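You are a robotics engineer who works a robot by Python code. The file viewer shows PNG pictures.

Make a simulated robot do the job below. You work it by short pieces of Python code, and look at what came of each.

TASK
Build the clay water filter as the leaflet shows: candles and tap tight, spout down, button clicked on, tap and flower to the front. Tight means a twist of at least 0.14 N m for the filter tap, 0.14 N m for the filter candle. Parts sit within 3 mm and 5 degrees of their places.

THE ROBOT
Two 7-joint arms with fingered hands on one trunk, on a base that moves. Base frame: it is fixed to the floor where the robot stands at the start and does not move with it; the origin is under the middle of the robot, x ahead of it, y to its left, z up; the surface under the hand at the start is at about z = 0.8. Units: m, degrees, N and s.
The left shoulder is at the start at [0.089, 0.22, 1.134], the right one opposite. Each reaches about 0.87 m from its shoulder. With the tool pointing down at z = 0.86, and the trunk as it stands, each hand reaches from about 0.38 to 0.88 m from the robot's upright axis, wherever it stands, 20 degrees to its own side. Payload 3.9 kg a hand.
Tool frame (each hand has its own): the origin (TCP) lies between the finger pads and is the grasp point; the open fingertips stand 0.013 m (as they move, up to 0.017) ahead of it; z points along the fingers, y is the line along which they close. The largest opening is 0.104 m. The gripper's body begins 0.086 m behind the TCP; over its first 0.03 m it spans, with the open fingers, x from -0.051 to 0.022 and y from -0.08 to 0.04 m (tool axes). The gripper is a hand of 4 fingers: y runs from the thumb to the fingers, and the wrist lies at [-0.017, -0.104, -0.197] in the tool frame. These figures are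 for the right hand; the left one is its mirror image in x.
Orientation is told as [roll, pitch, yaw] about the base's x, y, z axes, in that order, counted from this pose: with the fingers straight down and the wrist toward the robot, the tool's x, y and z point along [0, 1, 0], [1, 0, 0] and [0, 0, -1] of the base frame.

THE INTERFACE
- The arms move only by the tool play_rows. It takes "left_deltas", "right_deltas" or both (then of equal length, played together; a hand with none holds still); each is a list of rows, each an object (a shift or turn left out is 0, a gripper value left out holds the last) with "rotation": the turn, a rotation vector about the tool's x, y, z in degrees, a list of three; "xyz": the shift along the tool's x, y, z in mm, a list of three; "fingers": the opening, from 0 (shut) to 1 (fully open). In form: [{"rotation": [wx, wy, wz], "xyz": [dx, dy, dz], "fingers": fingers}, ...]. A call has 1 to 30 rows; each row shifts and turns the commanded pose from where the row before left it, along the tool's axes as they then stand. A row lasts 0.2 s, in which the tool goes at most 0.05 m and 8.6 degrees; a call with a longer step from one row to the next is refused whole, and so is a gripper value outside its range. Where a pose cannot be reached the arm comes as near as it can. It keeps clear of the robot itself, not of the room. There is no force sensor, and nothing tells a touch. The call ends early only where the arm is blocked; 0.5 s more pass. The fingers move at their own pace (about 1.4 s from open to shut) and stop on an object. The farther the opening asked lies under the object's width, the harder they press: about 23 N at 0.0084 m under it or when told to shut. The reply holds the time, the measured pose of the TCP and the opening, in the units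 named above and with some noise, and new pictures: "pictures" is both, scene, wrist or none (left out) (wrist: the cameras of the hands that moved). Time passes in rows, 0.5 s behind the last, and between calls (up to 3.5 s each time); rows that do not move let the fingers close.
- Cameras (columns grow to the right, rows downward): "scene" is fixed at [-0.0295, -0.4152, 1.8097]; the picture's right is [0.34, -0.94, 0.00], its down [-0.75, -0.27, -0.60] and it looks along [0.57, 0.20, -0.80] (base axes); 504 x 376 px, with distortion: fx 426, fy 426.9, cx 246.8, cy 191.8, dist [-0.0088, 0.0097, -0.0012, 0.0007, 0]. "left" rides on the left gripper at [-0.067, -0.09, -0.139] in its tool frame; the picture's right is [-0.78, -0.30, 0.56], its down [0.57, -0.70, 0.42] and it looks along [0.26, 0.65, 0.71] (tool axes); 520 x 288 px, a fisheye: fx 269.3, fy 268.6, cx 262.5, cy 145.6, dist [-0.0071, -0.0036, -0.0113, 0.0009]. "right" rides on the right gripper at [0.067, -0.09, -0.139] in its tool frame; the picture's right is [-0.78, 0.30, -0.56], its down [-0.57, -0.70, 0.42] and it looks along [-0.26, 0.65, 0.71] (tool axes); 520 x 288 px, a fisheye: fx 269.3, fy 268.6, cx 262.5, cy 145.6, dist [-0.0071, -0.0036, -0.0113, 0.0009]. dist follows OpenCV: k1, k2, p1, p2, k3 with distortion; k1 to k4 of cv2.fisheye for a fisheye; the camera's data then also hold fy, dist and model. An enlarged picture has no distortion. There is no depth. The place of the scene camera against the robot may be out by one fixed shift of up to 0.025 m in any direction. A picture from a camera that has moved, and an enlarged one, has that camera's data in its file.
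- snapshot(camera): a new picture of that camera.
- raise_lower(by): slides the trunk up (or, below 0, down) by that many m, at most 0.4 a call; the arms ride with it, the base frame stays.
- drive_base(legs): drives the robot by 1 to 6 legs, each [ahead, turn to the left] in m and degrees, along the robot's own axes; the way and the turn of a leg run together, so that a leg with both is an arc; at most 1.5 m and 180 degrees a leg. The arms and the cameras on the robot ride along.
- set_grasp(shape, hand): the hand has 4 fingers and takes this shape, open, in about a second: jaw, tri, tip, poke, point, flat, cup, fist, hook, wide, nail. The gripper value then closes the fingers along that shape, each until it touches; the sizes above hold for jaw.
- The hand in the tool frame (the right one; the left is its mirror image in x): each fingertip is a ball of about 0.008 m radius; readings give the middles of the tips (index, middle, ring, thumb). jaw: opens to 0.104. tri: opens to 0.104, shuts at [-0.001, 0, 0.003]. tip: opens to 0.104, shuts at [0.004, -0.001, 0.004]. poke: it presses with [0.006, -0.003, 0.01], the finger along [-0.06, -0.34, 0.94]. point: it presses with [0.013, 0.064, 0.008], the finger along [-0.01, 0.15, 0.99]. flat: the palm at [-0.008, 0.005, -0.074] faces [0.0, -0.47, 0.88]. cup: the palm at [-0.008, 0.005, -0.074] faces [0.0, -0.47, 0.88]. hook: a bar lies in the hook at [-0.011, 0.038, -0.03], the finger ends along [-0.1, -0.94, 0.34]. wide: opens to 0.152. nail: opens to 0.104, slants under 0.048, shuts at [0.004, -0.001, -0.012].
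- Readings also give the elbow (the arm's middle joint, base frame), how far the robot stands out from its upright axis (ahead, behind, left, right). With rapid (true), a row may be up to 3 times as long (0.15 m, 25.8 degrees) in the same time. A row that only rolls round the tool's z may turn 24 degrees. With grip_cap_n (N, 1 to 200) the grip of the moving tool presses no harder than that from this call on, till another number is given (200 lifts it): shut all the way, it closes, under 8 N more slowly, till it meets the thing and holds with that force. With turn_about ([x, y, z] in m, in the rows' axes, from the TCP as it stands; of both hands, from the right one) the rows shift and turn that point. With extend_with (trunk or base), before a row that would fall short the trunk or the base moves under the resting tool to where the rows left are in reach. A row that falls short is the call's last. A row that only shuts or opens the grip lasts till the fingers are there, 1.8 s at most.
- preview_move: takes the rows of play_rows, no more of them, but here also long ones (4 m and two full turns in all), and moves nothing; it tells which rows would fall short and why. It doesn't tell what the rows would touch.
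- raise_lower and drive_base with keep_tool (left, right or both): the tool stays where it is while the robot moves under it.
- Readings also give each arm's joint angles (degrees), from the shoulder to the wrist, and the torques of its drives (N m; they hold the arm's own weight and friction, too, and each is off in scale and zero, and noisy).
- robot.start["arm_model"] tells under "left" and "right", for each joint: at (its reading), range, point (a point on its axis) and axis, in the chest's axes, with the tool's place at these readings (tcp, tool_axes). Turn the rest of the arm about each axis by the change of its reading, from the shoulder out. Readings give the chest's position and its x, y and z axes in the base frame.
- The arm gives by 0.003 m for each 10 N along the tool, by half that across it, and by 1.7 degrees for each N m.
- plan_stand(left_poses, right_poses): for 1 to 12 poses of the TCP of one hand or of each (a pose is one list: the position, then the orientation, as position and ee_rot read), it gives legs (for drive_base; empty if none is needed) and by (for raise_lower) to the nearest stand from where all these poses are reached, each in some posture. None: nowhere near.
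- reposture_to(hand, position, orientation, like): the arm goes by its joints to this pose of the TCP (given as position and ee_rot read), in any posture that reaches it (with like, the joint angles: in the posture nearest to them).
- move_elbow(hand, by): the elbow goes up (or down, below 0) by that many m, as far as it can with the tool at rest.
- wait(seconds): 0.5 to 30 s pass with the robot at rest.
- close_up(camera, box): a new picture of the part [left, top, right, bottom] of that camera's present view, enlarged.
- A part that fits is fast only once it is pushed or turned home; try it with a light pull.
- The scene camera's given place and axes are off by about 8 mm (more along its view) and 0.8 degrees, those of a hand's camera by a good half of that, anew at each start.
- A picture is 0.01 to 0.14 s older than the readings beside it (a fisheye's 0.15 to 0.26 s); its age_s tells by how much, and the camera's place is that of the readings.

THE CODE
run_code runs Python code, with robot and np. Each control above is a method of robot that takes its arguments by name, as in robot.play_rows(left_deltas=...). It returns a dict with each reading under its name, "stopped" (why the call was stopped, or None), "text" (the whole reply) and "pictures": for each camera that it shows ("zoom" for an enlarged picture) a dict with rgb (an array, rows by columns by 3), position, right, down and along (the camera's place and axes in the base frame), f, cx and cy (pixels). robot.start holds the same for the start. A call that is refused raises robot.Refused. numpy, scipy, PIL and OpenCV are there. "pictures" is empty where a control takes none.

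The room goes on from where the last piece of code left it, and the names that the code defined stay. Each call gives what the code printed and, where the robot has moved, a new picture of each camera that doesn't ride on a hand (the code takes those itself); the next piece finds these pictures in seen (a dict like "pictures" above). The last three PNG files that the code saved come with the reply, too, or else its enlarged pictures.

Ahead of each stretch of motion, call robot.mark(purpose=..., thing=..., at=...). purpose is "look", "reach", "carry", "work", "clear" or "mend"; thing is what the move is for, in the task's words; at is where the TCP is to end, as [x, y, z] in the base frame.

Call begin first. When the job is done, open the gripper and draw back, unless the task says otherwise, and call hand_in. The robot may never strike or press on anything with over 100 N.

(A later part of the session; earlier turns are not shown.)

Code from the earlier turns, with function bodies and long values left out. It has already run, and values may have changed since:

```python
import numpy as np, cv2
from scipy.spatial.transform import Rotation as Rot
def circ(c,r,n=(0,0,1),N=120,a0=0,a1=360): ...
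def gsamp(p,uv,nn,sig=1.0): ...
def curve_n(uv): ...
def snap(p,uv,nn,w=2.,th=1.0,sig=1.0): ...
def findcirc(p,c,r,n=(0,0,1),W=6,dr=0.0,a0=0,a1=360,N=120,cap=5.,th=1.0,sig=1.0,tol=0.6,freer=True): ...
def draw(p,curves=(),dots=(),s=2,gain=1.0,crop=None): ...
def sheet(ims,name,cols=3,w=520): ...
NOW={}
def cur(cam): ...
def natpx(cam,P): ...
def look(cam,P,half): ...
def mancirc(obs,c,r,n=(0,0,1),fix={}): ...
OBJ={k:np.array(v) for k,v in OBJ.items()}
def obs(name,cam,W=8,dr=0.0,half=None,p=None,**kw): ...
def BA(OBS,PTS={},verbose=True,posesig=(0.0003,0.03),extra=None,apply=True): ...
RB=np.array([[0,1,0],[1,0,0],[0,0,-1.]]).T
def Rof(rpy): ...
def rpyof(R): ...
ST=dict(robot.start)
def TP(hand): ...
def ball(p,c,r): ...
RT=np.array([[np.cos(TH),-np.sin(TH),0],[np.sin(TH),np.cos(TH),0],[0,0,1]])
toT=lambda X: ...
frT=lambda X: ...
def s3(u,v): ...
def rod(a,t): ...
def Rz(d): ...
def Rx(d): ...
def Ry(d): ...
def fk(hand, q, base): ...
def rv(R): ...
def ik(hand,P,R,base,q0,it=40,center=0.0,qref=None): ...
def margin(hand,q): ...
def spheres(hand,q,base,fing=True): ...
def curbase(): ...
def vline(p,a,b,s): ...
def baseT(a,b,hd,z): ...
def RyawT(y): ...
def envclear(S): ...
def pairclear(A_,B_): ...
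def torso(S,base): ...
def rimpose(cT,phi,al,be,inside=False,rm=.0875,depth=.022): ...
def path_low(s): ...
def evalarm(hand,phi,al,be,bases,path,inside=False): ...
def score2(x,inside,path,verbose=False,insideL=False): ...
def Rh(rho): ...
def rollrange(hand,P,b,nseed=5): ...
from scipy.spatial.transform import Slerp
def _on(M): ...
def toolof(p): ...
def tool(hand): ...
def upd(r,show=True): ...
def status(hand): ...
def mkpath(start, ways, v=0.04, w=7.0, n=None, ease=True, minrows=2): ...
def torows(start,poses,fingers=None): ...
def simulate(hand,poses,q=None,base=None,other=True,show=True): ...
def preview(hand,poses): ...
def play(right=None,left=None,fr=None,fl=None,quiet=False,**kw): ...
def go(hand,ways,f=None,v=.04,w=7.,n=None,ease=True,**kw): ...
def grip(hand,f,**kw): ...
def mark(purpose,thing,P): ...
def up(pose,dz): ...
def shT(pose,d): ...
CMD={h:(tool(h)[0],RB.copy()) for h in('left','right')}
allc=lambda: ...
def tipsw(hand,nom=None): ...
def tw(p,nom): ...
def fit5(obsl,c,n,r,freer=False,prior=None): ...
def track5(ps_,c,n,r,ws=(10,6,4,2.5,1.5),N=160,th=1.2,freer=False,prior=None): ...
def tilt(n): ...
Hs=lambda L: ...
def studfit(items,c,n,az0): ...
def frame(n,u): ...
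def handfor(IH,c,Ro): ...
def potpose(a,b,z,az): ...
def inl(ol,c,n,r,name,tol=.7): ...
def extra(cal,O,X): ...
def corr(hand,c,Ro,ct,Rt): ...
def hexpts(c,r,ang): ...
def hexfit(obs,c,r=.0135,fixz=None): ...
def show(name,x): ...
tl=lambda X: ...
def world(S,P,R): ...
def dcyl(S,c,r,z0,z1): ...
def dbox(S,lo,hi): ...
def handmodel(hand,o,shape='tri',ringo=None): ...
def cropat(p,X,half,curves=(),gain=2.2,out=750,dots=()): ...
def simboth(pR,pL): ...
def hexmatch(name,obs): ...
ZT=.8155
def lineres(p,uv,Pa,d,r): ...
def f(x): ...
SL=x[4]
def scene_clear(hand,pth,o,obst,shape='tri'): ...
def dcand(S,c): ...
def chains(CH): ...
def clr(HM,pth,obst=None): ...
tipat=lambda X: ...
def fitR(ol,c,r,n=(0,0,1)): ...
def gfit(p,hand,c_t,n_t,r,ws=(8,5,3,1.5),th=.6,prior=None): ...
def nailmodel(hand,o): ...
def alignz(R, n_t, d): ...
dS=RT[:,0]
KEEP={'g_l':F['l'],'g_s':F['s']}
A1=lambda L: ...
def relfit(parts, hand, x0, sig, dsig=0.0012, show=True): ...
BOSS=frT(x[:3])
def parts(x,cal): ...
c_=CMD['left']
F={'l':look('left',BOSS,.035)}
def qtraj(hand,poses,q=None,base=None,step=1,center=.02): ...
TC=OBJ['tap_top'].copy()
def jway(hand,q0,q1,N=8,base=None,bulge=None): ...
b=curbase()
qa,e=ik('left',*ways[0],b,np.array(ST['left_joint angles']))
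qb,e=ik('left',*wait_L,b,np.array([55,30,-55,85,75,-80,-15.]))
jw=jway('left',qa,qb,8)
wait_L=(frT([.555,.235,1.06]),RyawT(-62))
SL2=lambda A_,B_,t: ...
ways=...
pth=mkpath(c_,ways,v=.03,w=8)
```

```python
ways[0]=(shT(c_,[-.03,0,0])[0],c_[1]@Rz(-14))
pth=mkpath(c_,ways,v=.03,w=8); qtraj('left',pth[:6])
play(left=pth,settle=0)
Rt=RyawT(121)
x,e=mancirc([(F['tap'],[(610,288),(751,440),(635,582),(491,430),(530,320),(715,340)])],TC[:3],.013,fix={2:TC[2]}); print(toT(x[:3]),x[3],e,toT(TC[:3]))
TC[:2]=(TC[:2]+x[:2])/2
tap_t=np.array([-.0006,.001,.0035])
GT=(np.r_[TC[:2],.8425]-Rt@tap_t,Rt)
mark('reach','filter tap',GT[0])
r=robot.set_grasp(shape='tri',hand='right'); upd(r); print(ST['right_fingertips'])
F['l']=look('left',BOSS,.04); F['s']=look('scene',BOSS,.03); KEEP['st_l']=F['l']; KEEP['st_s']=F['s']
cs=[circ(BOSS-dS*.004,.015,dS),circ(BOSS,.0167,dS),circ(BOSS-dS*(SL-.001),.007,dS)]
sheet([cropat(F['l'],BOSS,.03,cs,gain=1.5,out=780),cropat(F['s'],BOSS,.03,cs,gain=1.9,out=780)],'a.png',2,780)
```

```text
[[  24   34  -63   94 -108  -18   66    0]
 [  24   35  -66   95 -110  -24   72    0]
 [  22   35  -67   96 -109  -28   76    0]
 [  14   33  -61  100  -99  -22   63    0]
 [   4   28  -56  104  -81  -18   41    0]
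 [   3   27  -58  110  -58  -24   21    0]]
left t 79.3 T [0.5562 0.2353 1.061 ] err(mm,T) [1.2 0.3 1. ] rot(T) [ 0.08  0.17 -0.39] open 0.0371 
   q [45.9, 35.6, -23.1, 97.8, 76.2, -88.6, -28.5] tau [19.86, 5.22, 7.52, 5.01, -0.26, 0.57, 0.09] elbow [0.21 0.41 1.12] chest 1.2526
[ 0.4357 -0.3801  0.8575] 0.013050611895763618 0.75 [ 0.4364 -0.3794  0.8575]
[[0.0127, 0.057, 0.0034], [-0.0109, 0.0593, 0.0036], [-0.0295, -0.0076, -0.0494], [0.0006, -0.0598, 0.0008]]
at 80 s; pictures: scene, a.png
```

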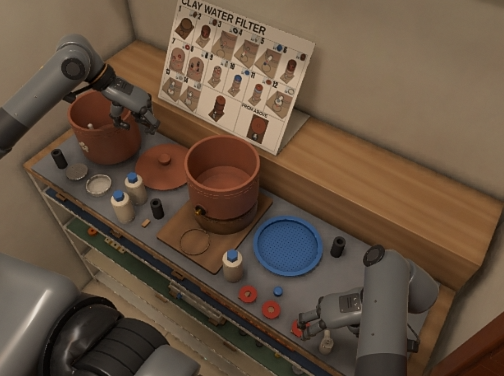

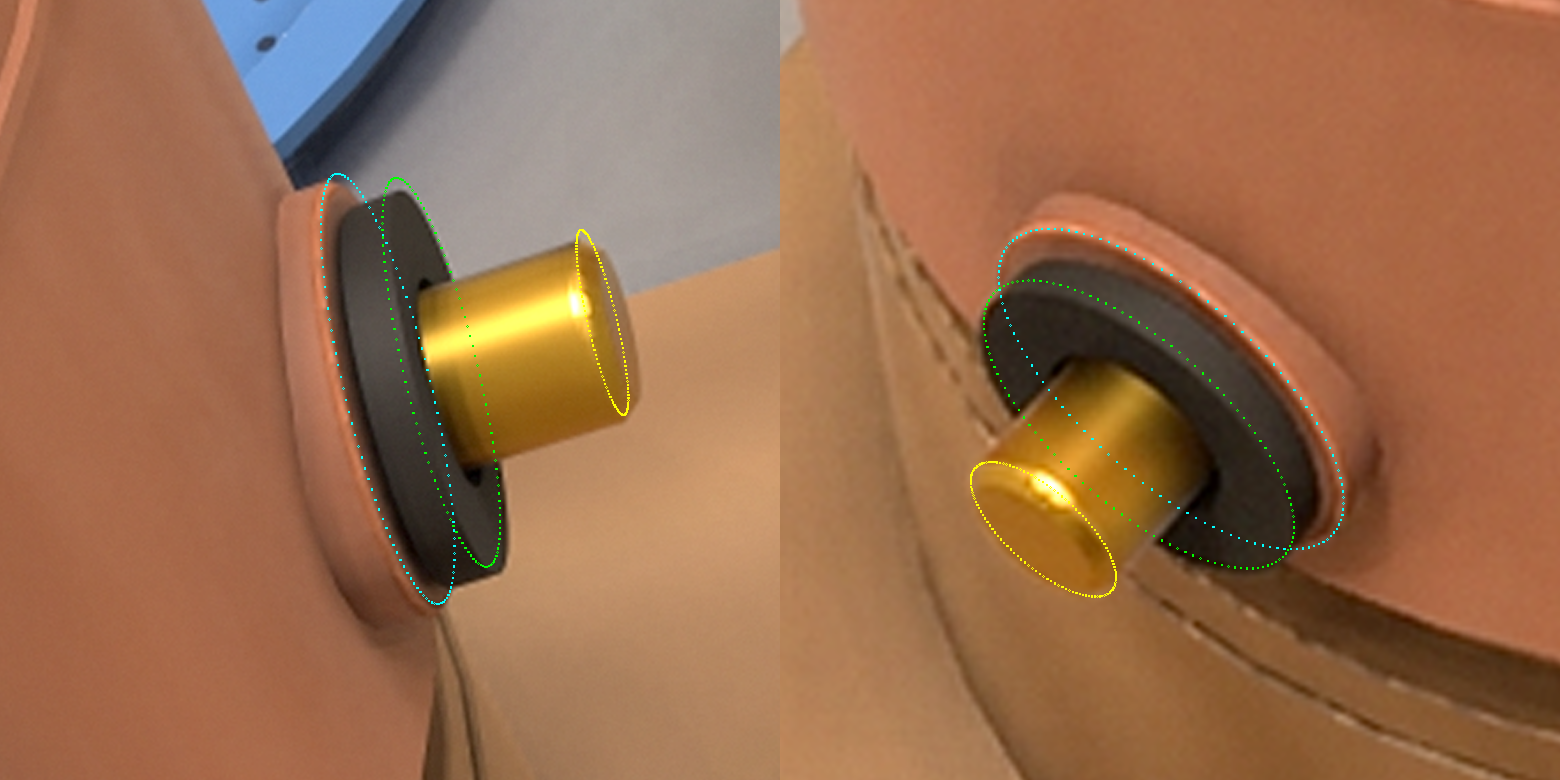

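```python
tap_t=np.array([-.001,.0014,.0035]); GT=(np.r_[TC[:2],.8425]-Rt@tap_t,Rt)
go('right',[up(GT,.035),GT],f=.42,v=.018,settle=1)
grip('right',0.0,grip_cap_n=15)
P,R=tool('right')
F['tap']=look('right',TC[:3]-[0,0,.015],.04); KEEP['tap_r2']=F['tap']
draw(F['tap'],[circ(TC[:3],.013),circ(np.r_[TC[:2],ZT],.013)],gain=1.8).save('a.png')
```

```text
right t 82.1 T [ 0.4347 -0.3828  0.8463] err(mm,T) [-1.3 -1.3  0.3] rot(T) [-0.05 -0.08  0.02] open 0.0437 
   q [-14.9, 73.9, -1.7, 95.4, 108.4, -87.4, -110.7] tau [4.41, 13.15, 7.85, 1.3, 0.02, -0.4, 0.05] elbow [ 0.17 -0.47  1.17] chest 1.2526
right t 83.6 T [ 0.4345 -0.3826  0.8464] err(mm,T) [-1.4 -1.2  0.4] rot(T) [-0.05 -0.09  0.02] open 0.0194 
   q [-15.0, 73.9, -1.7, 95.5, 108.4, -87.4, -110.7] tau [5.29, 12.64, 7.48, 1.03, 0.06, -0.48, 0.09] elbow [ 0.17 -0.47  1.17] chest 1.2526
   tips [[0.0075, 0.0171, 0.0042], [-0.011, 0.0175, 0.0043], [-0.0296, -0.0071, -0.0555], [-0.0001, -0.0169, 0.0029]]
at 85 s; pictures: scene, a.png
```

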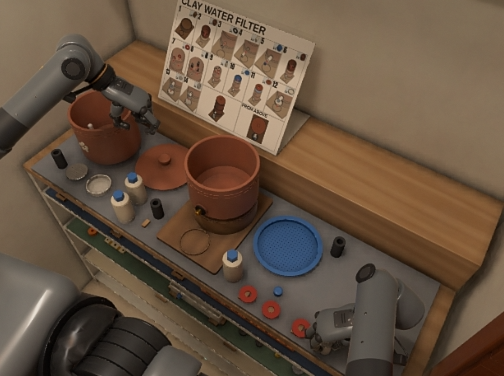

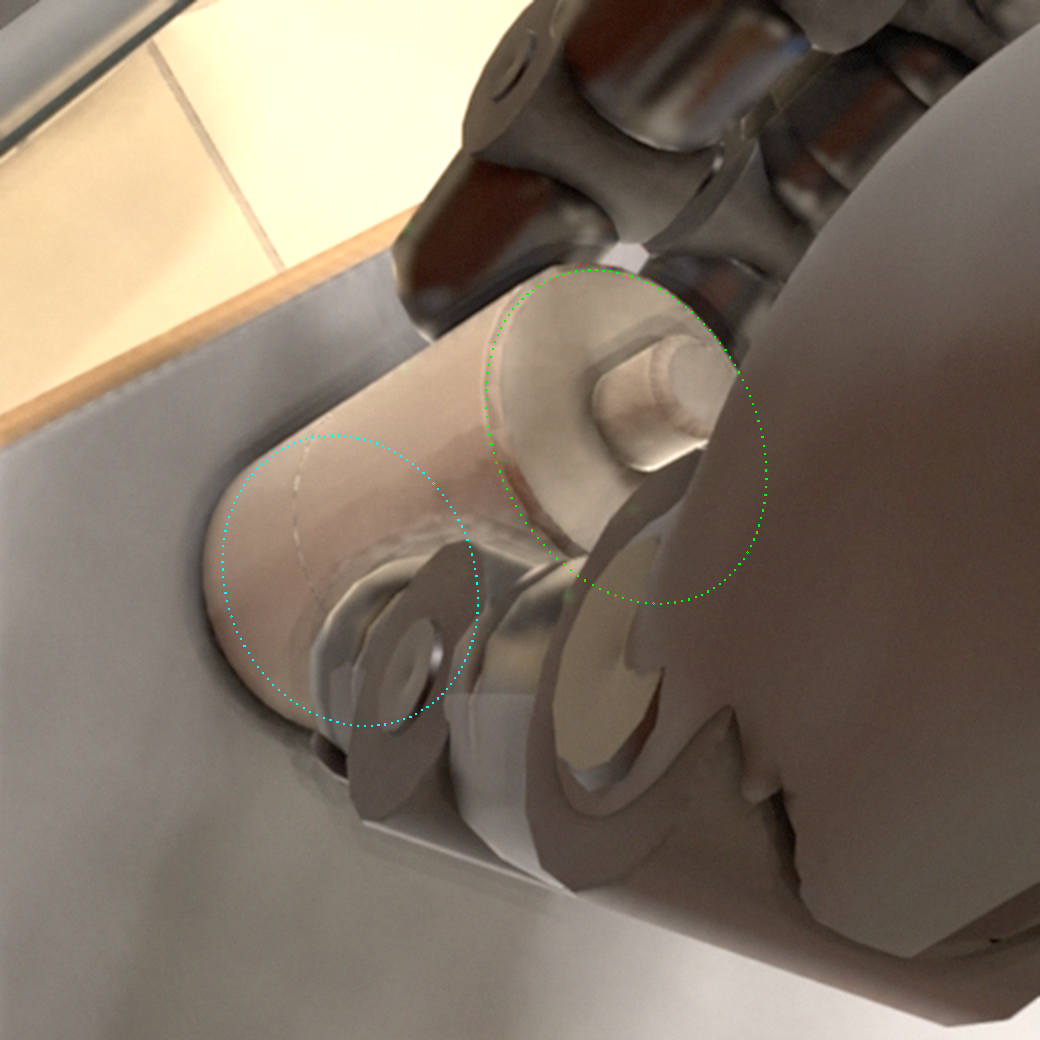

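```python
tap_t=np.array([-.002,.0015,.0035]); TL_=.8425-ZT   # grip ring to the tap's mouth
def tappose(gap,rho,off=(0,0)):
    R=Rh(rho); return (BOSS-dS*(SL+gap+TL_)+frT([0,off[0],off[1]])-R@tap_t,R)
c_=CMD['right']
def cand(rho0,via):
    ways=[up(c_,.05)]+via+[tappose(.012,rho0)]
    return mkpath(c_,ways,v=.035,w=8)
cands={'a':cand(170,[(frT([.43,-.25,.96]),SL2(c_[1],Rh(240),.6)),(frT([.45,-.08,.98]),Rh(215))]),
       'b':cand(200,[(frT([.44,-.25,.97]),SL2(c_[1],Rh(240),.5)),(frT([.455,-.08,.985]),Rh(230))]),
       'c':cand(170,[(frT([.45,-.22,.99]),SL2(c_[1],Rh(200),.35)),(frT([.46,-.06,.99]),SL2(c_[1],Rh(185),.75))])}
for k,pth in cands.items():
    r0=200 if k=='b' else 170
    roll=[tappose(0,r) for r in range(r0,361,30)]
    print(k,len(pth)); qtraj('right',pth+roll,step=3); preview('right',pth[::2]+roll)
```

```text
a 22
[[ -16   75    0   97  110  -88 -110    0]
 [ -38   78   24  112  112  -79 -110    0]
 [ -52   61   35  136   94  -64 -110    0]
 [ -64   77   32  136  108  -28 -132   65]
 [ -64  128   34  142  145   46 -170  163]
 [ -64  144   29  142  145   57 -170  123]
 [ -55  144   21  142  145   37 -170  197]
 [ -45  144   18  142  145   23 -170  261]
 [ -63  144   30  142  145   53 -170  151]
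 [ -63  144   30  142  137   83  -87  212]]
preview: right hand would fall short: row 5, 6, 7, 8, 9, 10, 11, 12, 13, 14, 15 (row 5: joint 1, 4 at its end (1 is at the shoulder); short by 0.018 m and 5.0 degrees; another posture of the arm reaches the last pose; with extend_with the robot looks for a place from which the rows are in reach)
right 
b 19
[[ -16   75    0   97  110  -88 -110    0]
 [ -39   78   25  113  112  -79 -109    0]
 [ -50   64   34  139   93  -63 -104    0]
 [ -64   88   31  139   91  -19 -109   66]
 [ -61  144    5  141  -44  -60   35    0]
 [ -61  144   19  142  -23  -54    7   70]
 [ -61  144   26  142   -5  -48  -16  130]
 [ -61  144   18  134  -53  -51   63  133]
 [ -61  144   12  136  -51  -87  140  240]]
preview: right hand would fall short: row 5, 6, 7, 8, 9, 10, 11, 12, 13, 14 (row 5: joint 1, 4 at its end (1 is at the shoulder); short by 0.033 m and 9.0 degrees; another posture of the arm reaches the last pose; with extend_with the robot looks for a place from which the rows are in reach)
right 
c 19
[[ -16   75    0   96  110  -88 -110    0]
 [ -34   82   21  113  112  -83 -106    0]
 [ -37   84   28  138   98  -71  -89    0]
 [ -64  119   47  142   79  -46  -66   29]
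 [ -64  137   60  142   40  -64  -38  196]
 [ -64  145   40  142   27  -61  -40  114]
 [ -64  145   35  142   17  -61  -50  164]
 [ -64  145   24  137  -33  -45   26  112]
 [ -64  145   15  133  -59  -78  114  197]]
preview: right hand would fall short: row 5, 6, 7, 8, 9, 10, 11, 12, 13, 14, 15, 16, 17 (row 5: joint 1, 4 at its end (1 is at the shoulder); short by 0.017 m and 4.0 degrees; another posture of the arm reaches the last pose; with extend_with the robot looks for a place from which the rows are in reach)
right
at 85 s; pictures: scene
```

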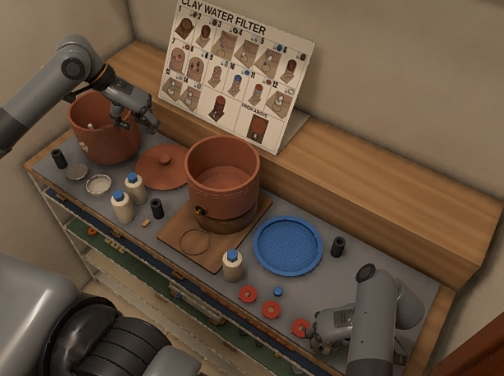

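```python
def cand2(yawm,r1,rho0,bm=0.0,zm=.97):
    ways=[up(c_,.06),(frT([.445,-.2,.975]),RyawT((121+yawm)/2)),(frT([.45,bm-.04,zm]),SL2(RyawT(yawm),Rh(r1),.15)),(frT([.46,bm+.02,zm-.02]),SL2(RyawT(yawm),Rh(r1),.65)),tappose(.016,r1)]
    if r1!=rho0: ways.append(tappose(.012,rho0))
    return mkpath(c_,ways,v=.04,w=8)
cands={'d':cand2(121,215,170),'e':cand2(121,180,180),'f':cand2(100,240,170),'g':cand2(130,190,170,.03)}
for k,pth in cands.items():
    roll=[tappose(0,r) for r in range(170,361,30)]
    print(k,len(pth)); qtraj('right',pth+roll,step=3); preview('right',pth[::2]+roll)
```

```text
d 29
[[ -16   76    0   97  110  -88 -110    0]
 [ -23   82   12  106  118  -89 -102    0]
 [  -7   84    1  120  119  -82  -82    0]
 [  16   74  -21  131  101  -75  -62    0]
 [  27   65  -38  137   74  -73  -50    0]
 [  23   53  -49  141   35  -80  -51    0]
 [  22   51  -67  137   -1  -77  -51    0]
 [  19   48  -79  126  -33  -71  -48    0]
 [  24   41  -81  124  -25  -88  -68    0]
 [  28   34  -83  118  -20 -103  -84    0]
 [  20   43  -76  123  -27  -80  -66    0]
 [   4   47  -60  103 -105  -51   64    0]]
preview: every row is in reach
right 
e 24
[[ -16   76    0   97  110  -88 -110    0]
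 [ -23   82   13  106  118  -89 -102    0]
 [  -6   84    0  120  119  -82  -81    0]
 [  21   72  -25  130   99  -78  -61    0]
 [  36   62  -44  134   76  -82  -52    0]
 [  45   54  -62  136   52  -89  -50    0]
 [  50   48  -81  134   28  -95  -50    0]
 [  54   42  -99  128    6 -100  -53    0]
 [  57   38 -104  121    5 -106  -62    0]
 [  34   58  -94  115  -67  -62   26    0]
 [  21   32  -81   79  -96 -101  116    0]]
preview: every row is in reach
right 
f 32
[[ -16   76    0   97  110  -88 -110    0]
 [ -25   82   14  106  118  -88 -100    0]
 [ -14   85    7  122  119  -75  -75    0]
 [   8   80  -18  136   96  -61  -48    0]
 [   8   52  -26  142   53  -75  -38    0]
 [  -2   32  -37  141   12  -75  -55    0]
 [ -10   34  -49  134  -19  -55  -56    0]
 [ -19   30  -47  120  -57  -31  -46    0]
 [  -9   31  -56  123  -43  -56  -71    0]
 [  -1   27  -61  120  -39  -76  -91    0]
 [   4   21  -64  114  -40  -92 -106    0]
 [  -3   27  -57  120  -38  -70  -88    0]
 [ -38  -12  -23  104  -44   32  -50    0]]
preview: every row is in reach
right 
g 27
[[ -16   76    0   97  110  -88 -110    0]
 [ -22   82   12  106  118  -90 -103    0]
 [  -4   83   -1  119  119  -85  -85    0]
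 [  21   71  -24  128  102  -82  -67    0]
 [  36   58  -41  129   85  -83  -57    0]
 [  45   52  -59  133   58  -85  -52    0]
 [  50   47  -77  133   31  -90  -49    0]
 [  50   45  -95  130    3  -93  -49    0]
 [  52   40 -102  124   -3 -103  -58    0]
 [  53   38 -101  121    2 -106  -65    0]
 [  30   58  -90  115  -68  -60   24    0]
 [  19   32  -78   79  -98  -99  116    0]]
preview: every row is in reach
right
at 85 s; pictures: scene
```

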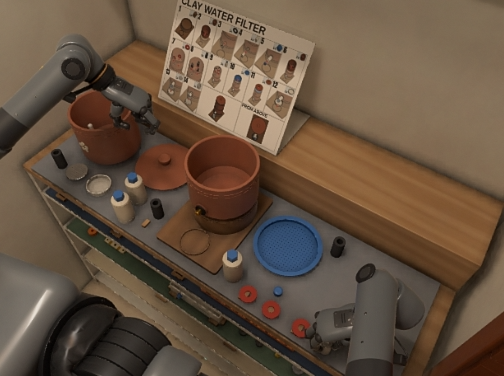

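```python
import inspect
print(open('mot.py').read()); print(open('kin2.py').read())
HM=handmodel('right',.02)
tapm=np.array([[*(tap_t+np.array([0,0,z])),.013] for z in (-.01,0,.01,.016)]+[[*(tap_t+np.array([-.026,0,-.008])),.007]])
for k in 'de':
    print(k,clr(np.vstack([HM,tapm]),cands[k]))
```

```text
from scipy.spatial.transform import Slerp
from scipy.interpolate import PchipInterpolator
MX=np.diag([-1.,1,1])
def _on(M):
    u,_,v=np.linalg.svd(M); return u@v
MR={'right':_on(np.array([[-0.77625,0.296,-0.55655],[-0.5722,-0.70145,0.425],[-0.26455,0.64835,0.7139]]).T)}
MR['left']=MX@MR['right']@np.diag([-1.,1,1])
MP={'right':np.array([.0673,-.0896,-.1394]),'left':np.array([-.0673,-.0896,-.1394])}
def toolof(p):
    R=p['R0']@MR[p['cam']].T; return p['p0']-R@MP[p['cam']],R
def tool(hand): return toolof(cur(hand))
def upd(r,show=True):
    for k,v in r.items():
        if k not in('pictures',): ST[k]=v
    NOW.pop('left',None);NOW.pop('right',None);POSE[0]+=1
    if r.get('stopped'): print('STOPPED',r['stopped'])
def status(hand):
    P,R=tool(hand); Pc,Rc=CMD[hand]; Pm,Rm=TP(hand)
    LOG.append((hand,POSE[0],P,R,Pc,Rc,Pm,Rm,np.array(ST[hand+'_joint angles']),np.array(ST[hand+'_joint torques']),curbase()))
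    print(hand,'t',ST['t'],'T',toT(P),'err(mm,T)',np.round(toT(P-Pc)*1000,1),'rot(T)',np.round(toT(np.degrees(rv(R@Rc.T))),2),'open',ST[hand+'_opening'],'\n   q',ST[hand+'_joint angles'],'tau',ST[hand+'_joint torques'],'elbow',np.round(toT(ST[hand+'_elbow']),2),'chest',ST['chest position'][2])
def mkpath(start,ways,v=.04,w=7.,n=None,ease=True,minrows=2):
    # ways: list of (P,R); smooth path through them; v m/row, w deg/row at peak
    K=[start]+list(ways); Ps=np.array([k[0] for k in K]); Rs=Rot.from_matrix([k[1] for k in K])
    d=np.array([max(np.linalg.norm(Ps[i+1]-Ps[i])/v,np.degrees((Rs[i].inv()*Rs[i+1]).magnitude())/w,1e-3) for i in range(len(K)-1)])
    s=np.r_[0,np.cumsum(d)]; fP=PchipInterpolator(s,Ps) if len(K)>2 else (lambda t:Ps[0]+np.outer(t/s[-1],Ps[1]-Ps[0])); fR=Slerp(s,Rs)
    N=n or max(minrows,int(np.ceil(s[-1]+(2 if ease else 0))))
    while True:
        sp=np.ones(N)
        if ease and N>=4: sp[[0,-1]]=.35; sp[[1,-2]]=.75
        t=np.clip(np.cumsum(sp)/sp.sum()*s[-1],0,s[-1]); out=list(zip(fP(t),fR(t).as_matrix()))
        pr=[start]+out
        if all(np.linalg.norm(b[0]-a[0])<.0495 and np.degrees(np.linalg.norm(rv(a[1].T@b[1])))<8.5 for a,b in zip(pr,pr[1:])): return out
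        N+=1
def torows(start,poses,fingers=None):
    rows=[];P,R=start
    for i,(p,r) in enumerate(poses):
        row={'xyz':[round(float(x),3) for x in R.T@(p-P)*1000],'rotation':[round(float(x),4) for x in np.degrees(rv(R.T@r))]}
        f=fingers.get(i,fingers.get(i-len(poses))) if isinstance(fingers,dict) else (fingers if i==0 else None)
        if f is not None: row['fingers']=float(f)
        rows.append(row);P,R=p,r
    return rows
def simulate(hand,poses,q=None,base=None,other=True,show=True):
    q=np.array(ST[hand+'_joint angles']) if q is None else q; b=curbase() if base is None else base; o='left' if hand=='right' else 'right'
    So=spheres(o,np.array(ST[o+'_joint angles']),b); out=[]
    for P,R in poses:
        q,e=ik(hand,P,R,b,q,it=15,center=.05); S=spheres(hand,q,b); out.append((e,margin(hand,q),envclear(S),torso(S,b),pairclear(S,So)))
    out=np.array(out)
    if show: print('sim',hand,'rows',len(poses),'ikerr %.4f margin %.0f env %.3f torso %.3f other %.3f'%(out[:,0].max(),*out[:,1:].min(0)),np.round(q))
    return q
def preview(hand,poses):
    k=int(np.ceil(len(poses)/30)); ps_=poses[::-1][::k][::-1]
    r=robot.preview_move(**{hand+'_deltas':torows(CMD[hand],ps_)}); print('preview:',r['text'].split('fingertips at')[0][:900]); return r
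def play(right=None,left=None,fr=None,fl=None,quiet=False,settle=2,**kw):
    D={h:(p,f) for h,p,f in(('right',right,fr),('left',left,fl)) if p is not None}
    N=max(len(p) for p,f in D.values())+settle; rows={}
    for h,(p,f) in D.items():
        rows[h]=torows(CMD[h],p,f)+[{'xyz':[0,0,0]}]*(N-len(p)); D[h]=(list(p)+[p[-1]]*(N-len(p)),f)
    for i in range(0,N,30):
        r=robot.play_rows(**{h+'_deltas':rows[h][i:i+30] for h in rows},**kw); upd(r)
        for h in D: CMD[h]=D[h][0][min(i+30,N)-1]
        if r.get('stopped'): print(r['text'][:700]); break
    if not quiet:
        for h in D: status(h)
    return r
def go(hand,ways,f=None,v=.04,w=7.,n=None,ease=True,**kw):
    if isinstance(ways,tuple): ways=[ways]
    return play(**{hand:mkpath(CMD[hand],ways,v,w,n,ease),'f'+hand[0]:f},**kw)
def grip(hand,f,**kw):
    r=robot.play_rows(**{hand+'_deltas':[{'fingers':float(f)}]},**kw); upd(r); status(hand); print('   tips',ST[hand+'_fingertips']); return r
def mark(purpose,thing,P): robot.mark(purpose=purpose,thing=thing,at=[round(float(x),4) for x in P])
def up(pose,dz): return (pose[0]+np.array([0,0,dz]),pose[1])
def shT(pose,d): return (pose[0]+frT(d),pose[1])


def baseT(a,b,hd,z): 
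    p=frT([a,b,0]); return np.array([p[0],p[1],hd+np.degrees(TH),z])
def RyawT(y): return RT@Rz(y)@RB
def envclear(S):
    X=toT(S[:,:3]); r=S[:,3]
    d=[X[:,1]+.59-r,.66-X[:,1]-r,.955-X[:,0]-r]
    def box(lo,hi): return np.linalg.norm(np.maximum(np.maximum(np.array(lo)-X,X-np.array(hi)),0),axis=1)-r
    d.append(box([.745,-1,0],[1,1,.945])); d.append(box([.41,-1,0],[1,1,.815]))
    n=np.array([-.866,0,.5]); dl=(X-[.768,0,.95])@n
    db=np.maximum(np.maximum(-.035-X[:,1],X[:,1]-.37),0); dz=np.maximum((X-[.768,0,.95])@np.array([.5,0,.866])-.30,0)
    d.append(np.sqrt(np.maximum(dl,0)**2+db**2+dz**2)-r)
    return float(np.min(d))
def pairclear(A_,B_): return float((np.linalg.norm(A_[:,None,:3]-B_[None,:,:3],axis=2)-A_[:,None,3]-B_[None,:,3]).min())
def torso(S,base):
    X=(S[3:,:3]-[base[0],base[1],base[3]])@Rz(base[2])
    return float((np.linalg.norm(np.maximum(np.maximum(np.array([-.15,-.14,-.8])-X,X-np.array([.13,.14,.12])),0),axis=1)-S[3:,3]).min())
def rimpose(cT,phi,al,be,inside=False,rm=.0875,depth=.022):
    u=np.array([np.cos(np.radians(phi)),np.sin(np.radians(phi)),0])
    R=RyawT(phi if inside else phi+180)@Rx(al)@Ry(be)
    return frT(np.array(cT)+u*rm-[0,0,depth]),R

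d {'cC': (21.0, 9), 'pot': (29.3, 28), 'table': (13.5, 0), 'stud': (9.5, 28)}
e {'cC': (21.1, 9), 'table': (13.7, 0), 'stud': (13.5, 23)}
at 85 s; pictures: none, as the robot has not moved
```

```python
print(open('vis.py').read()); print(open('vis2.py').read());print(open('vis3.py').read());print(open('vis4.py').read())
ps=cur('scene'); pr=cur('right'); pl=cur('left')
draw(ps,[],s=2).save('a.png'); draw(pr,[],s=2).save('b.png'); draw(pl,[],s=2).save('c.png')
```

```text
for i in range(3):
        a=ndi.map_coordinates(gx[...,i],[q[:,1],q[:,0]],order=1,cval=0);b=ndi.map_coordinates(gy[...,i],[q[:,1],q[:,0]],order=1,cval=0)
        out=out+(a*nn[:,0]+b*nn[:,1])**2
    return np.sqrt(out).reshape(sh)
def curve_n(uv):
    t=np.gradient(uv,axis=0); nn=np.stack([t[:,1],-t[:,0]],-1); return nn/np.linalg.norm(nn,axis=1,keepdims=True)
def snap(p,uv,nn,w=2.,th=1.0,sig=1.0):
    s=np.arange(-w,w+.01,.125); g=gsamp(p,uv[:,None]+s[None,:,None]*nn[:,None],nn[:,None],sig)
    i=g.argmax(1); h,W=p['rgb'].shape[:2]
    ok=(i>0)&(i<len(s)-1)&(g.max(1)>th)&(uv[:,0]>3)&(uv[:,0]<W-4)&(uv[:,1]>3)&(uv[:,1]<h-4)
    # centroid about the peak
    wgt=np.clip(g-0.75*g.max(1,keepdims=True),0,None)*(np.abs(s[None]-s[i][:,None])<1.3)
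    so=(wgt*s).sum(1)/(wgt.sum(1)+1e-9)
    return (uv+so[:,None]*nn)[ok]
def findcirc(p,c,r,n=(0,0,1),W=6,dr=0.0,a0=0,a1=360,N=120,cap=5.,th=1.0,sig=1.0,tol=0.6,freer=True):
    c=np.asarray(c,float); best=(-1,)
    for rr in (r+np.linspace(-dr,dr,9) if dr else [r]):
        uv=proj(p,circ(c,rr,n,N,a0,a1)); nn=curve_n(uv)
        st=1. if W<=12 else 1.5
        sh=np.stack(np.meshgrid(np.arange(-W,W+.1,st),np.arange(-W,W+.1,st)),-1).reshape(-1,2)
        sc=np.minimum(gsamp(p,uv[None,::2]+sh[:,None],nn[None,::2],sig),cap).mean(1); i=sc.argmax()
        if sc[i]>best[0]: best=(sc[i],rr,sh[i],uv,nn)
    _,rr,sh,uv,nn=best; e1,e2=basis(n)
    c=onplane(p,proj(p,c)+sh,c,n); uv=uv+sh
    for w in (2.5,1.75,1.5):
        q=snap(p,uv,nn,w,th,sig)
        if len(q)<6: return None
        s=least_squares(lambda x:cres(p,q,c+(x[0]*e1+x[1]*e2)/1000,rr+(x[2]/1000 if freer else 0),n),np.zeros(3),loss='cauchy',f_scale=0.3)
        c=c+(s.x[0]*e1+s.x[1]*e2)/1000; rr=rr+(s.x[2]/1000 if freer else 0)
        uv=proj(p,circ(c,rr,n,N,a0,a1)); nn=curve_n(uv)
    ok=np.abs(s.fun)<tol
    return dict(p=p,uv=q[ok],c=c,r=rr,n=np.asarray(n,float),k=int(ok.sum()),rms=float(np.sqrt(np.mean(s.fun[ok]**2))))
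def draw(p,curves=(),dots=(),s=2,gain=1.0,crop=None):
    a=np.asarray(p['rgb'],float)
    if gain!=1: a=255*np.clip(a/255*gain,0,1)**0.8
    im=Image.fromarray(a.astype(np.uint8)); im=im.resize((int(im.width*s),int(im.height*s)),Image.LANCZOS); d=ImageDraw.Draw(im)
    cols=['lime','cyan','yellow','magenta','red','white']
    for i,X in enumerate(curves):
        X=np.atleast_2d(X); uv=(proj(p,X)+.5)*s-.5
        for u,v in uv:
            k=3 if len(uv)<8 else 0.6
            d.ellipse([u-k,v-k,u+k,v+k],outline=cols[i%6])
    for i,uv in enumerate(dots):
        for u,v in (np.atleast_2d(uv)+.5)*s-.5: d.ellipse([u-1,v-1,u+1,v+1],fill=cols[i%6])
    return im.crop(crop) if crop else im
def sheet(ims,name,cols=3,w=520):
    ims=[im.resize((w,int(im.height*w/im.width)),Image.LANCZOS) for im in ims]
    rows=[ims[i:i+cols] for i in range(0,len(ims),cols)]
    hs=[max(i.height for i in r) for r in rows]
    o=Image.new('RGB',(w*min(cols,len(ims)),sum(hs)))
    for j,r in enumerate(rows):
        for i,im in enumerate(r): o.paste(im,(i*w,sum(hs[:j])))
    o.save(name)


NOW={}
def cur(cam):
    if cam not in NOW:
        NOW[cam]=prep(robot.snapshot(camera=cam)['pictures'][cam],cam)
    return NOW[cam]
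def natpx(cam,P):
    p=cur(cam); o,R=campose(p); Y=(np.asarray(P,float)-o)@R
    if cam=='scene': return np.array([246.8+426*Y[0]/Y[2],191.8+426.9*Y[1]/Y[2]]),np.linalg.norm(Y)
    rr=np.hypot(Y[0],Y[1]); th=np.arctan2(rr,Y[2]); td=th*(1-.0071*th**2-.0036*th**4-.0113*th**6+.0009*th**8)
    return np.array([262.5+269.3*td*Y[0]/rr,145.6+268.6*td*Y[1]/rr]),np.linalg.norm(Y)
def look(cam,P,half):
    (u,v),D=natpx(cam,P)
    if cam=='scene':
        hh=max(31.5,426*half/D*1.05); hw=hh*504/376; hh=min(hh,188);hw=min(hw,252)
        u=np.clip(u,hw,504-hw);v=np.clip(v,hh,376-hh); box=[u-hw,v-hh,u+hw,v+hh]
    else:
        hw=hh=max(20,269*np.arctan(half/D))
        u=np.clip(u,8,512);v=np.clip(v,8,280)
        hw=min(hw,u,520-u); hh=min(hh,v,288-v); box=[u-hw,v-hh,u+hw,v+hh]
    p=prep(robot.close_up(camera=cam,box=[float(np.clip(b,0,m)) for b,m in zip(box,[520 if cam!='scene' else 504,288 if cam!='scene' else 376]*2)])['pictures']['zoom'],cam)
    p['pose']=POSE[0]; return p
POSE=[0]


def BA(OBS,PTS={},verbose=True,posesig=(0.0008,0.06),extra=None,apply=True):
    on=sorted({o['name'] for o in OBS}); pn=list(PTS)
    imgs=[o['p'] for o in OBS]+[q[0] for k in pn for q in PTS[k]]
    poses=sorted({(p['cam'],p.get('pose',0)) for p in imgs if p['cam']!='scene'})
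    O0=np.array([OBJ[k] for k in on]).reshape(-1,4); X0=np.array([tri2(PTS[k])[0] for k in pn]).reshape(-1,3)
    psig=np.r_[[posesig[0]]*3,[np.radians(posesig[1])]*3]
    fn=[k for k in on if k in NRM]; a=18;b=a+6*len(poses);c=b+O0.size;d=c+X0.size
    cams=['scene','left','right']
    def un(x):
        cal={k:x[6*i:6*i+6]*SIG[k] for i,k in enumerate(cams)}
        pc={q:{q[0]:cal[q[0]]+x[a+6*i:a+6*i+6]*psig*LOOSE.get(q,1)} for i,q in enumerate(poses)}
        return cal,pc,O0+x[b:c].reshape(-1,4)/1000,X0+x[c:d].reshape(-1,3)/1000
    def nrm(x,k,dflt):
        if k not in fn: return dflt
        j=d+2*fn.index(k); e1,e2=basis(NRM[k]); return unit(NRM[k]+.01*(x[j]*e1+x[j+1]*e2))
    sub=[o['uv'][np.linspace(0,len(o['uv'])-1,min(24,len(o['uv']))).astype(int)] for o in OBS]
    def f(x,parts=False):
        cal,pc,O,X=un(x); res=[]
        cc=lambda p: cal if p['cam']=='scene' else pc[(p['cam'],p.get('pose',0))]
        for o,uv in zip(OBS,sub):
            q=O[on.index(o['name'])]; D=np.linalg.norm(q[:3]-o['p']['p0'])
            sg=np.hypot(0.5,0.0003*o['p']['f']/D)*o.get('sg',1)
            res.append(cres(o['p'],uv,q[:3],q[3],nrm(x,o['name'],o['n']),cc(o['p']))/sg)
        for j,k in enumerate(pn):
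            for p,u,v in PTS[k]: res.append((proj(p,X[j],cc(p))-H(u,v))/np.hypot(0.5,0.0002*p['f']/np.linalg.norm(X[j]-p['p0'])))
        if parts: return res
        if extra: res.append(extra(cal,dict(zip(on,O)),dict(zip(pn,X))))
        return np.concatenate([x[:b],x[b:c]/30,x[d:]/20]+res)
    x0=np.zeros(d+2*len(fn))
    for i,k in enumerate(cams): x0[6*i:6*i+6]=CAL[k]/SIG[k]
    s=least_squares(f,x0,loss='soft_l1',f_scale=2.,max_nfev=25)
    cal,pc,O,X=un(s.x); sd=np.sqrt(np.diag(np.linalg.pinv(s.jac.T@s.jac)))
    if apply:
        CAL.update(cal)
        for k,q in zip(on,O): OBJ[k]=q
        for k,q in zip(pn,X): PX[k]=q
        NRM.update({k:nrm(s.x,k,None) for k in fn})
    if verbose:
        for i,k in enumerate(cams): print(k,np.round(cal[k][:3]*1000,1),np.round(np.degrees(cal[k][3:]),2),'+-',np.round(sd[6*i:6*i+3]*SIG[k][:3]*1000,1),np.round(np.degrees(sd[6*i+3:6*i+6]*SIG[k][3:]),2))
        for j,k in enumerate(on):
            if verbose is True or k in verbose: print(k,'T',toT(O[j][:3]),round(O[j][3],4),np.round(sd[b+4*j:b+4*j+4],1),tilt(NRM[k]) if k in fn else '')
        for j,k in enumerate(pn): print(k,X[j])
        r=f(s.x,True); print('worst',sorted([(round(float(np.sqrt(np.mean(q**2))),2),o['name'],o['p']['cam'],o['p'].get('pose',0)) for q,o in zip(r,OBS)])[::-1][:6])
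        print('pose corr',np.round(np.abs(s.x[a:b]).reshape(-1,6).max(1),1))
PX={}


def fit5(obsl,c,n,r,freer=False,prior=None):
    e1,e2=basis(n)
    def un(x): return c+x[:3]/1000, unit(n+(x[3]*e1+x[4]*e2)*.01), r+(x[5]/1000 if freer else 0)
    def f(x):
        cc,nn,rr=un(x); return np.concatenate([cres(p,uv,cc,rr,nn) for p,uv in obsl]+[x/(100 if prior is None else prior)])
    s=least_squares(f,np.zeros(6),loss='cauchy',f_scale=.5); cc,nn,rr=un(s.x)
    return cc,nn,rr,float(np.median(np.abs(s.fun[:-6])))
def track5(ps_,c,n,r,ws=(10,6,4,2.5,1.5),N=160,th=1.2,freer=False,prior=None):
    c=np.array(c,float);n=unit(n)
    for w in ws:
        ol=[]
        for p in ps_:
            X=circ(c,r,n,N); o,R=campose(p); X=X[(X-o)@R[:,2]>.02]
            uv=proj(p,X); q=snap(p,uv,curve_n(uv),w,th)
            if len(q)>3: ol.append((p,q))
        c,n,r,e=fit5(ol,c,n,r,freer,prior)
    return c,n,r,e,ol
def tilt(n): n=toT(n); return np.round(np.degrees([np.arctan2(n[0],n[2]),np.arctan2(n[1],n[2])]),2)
at 85 s; pictures: a.png, b.png, c.png
```

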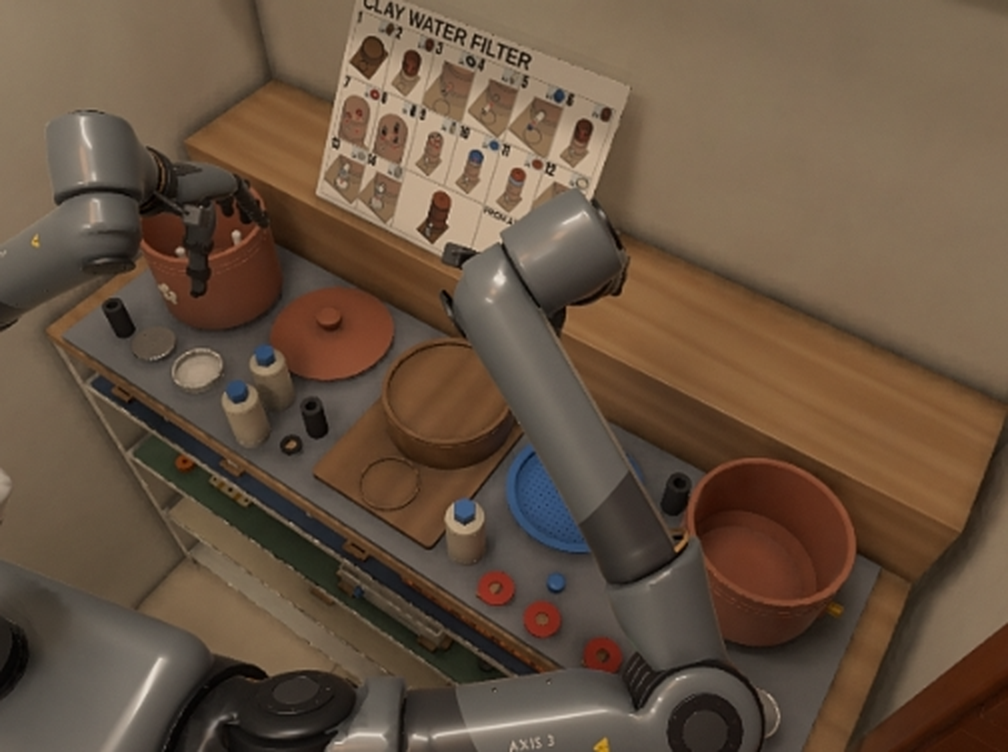

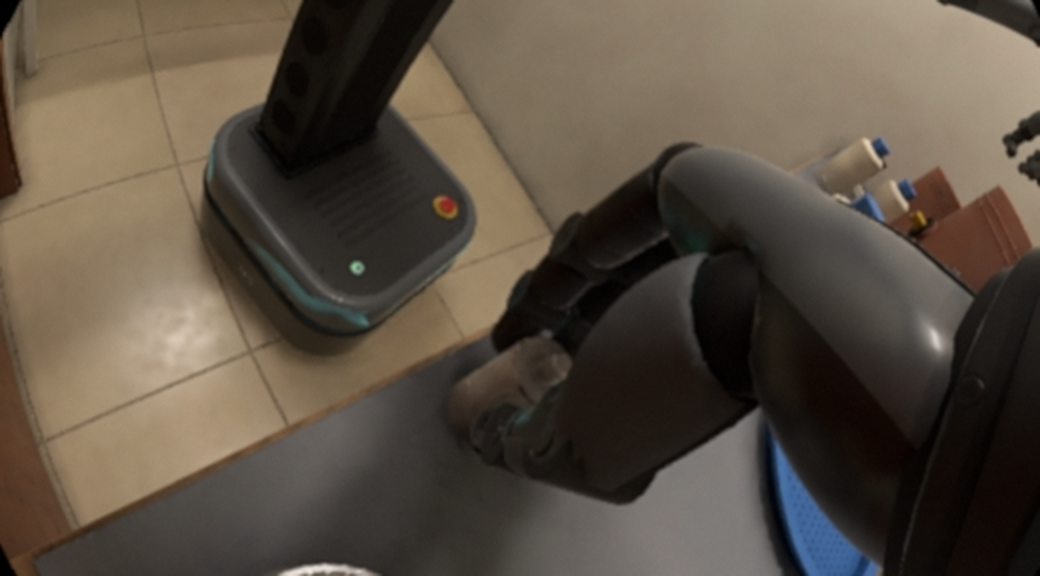

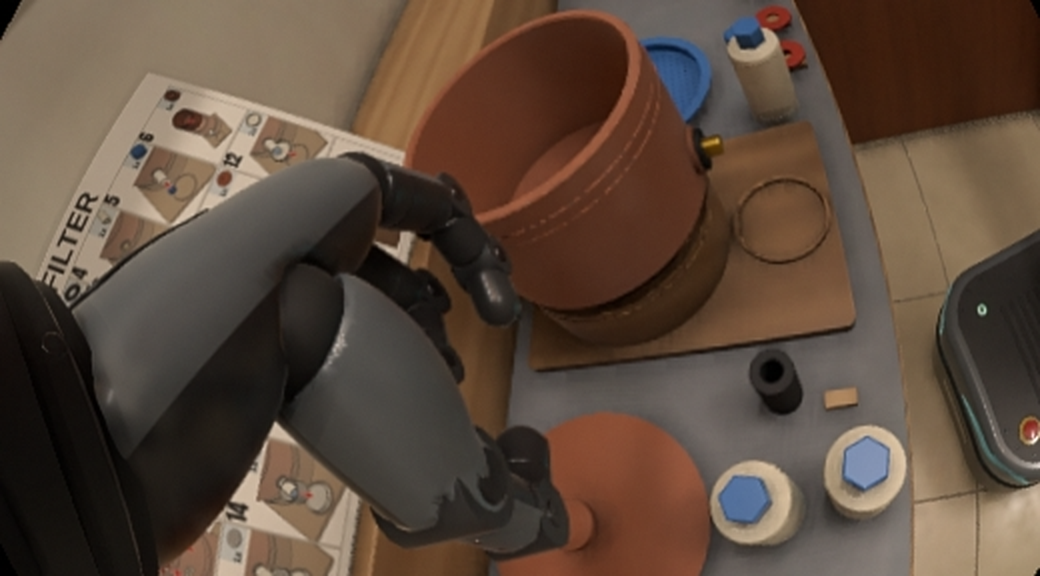

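```python
NOW.pop('scene',None)
ps=cur('scene')
cC=frT([.469,-.099,.920])
p1=look('left',cC,.05); p2=look('scene',cC,.05)
cv=[circ(cC,.0138,[0,0,1],40),circ(cC-[0,0,.018],.024,[0,0,1],60)]
sheet([cropat(p1,cC,.05,cv,1.2),cropat(p2,cC,.05,cv,1.2)],'a.png',2,700)
draw(ps,[],s=2).save('b.png')
for k in 'de':
    print(k)
    for i,(P,R) in enumerate(cands[k]): print(i,np.round(toT(P),3),np.round(toT(R[:,2]),2),np.round(toT(R[:,1]),2))
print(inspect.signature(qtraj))
```

```text
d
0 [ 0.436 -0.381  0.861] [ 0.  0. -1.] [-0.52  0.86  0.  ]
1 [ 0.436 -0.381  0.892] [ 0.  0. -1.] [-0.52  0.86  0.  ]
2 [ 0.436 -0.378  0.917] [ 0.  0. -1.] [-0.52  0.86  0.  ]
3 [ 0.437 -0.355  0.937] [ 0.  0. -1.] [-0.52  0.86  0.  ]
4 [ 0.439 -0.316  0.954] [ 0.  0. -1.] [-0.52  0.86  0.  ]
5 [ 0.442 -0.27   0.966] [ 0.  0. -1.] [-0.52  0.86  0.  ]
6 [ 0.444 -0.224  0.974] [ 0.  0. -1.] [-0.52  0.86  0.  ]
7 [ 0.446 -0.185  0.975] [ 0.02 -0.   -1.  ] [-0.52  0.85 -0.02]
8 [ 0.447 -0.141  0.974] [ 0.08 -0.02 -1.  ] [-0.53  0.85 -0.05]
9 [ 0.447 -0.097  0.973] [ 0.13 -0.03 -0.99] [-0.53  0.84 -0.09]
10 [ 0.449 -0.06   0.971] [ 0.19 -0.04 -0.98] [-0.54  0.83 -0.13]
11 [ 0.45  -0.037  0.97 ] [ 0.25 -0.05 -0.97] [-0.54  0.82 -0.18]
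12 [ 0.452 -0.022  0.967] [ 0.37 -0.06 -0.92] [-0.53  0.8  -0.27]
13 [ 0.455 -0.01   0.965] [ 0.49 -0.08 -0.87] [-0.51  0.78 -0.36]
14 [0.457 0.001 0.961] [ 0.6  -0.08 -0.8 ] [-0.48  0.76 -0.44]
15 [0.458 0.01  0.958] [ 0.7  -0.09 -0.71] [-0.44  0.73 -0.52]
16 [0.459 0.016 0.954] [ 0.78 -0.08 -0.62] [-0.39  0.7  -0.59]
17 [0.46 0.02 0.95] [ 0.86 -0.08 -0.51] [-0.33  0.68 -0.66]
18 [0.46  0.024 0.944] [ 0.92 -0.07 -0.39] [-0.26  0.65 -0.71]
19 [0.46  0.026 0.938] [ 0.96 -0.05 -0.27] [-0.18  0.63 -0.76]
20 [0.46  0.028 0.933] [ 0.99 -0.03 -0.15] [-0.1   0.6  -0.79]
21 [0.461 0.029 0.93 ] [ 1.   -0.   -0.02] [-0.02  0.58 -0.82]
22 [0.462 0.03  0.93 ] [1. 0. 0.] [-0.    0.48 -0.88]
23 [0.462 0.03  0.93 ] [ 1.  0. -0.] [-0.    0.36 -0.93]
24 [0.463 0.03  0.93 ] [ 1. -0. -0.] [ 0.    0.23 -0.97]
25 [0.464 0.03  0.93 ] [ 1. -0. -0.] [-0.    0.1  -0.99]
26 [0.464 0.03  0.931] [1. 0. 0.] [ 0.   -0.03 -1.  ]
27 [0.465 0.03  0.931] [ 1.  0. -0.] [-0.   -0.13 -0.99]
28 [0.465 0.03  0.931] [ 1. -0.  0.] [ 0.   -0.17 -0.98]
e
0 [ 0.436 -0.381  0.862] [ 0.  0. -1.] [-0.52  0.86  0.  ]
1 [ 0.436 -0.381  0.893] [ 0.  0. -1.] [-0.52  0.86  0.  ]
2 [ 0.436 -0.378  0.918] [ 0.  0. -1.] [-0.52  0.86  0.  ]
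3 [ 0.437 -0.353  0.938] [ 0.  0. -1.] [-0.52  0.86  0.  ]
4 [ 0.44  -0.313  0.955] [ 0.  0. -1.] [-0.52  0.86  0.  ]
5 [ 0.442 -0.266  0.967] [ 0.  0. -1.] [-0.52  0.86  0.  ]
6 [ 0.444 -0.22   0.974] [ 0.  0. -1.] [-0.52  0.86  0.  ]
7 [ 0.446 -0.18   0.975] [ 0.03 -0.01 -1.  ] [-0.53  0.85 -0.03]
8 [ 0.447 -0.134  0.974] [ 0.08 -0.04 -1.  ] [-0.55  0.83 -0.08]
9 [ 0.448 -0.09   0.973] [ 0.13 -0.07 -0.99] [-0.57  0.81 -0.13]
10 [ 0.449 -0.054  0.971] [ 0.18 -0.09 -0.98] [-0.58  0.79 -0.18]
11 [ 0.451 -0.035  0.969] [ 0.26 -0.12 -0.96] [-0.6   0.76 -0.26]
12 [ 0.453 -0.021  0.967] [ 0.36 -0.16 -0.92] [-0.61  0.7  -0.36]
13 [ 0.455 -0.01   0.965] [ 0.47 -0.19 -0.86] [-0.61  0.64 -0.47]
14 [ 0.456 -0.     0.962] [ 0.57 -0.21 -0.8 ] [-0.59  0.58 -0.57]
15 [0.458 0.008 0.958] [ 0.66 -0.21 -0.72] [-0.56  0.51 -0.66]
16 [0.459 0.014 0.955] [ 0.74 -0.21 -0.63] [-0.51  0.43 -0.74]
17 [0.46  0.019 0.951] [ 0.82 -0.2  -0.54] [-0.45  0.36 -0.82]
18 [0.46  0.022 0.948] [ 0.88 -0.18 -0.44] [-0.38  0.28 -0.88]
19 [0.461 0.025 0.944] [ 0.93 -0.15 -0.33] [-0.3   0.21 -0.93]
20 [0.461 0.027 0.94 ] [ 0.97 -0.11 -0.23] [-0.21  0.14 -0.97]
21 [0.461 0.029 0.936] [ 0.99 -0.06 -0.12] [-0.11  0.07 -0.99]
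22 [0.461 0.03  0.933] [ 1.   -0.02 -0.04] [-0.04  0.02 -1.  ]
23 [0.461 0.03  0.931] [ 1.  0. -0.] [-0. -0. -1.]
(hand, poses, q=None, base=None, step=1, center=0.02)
at 85 s; pictures: a.png, b.png
```

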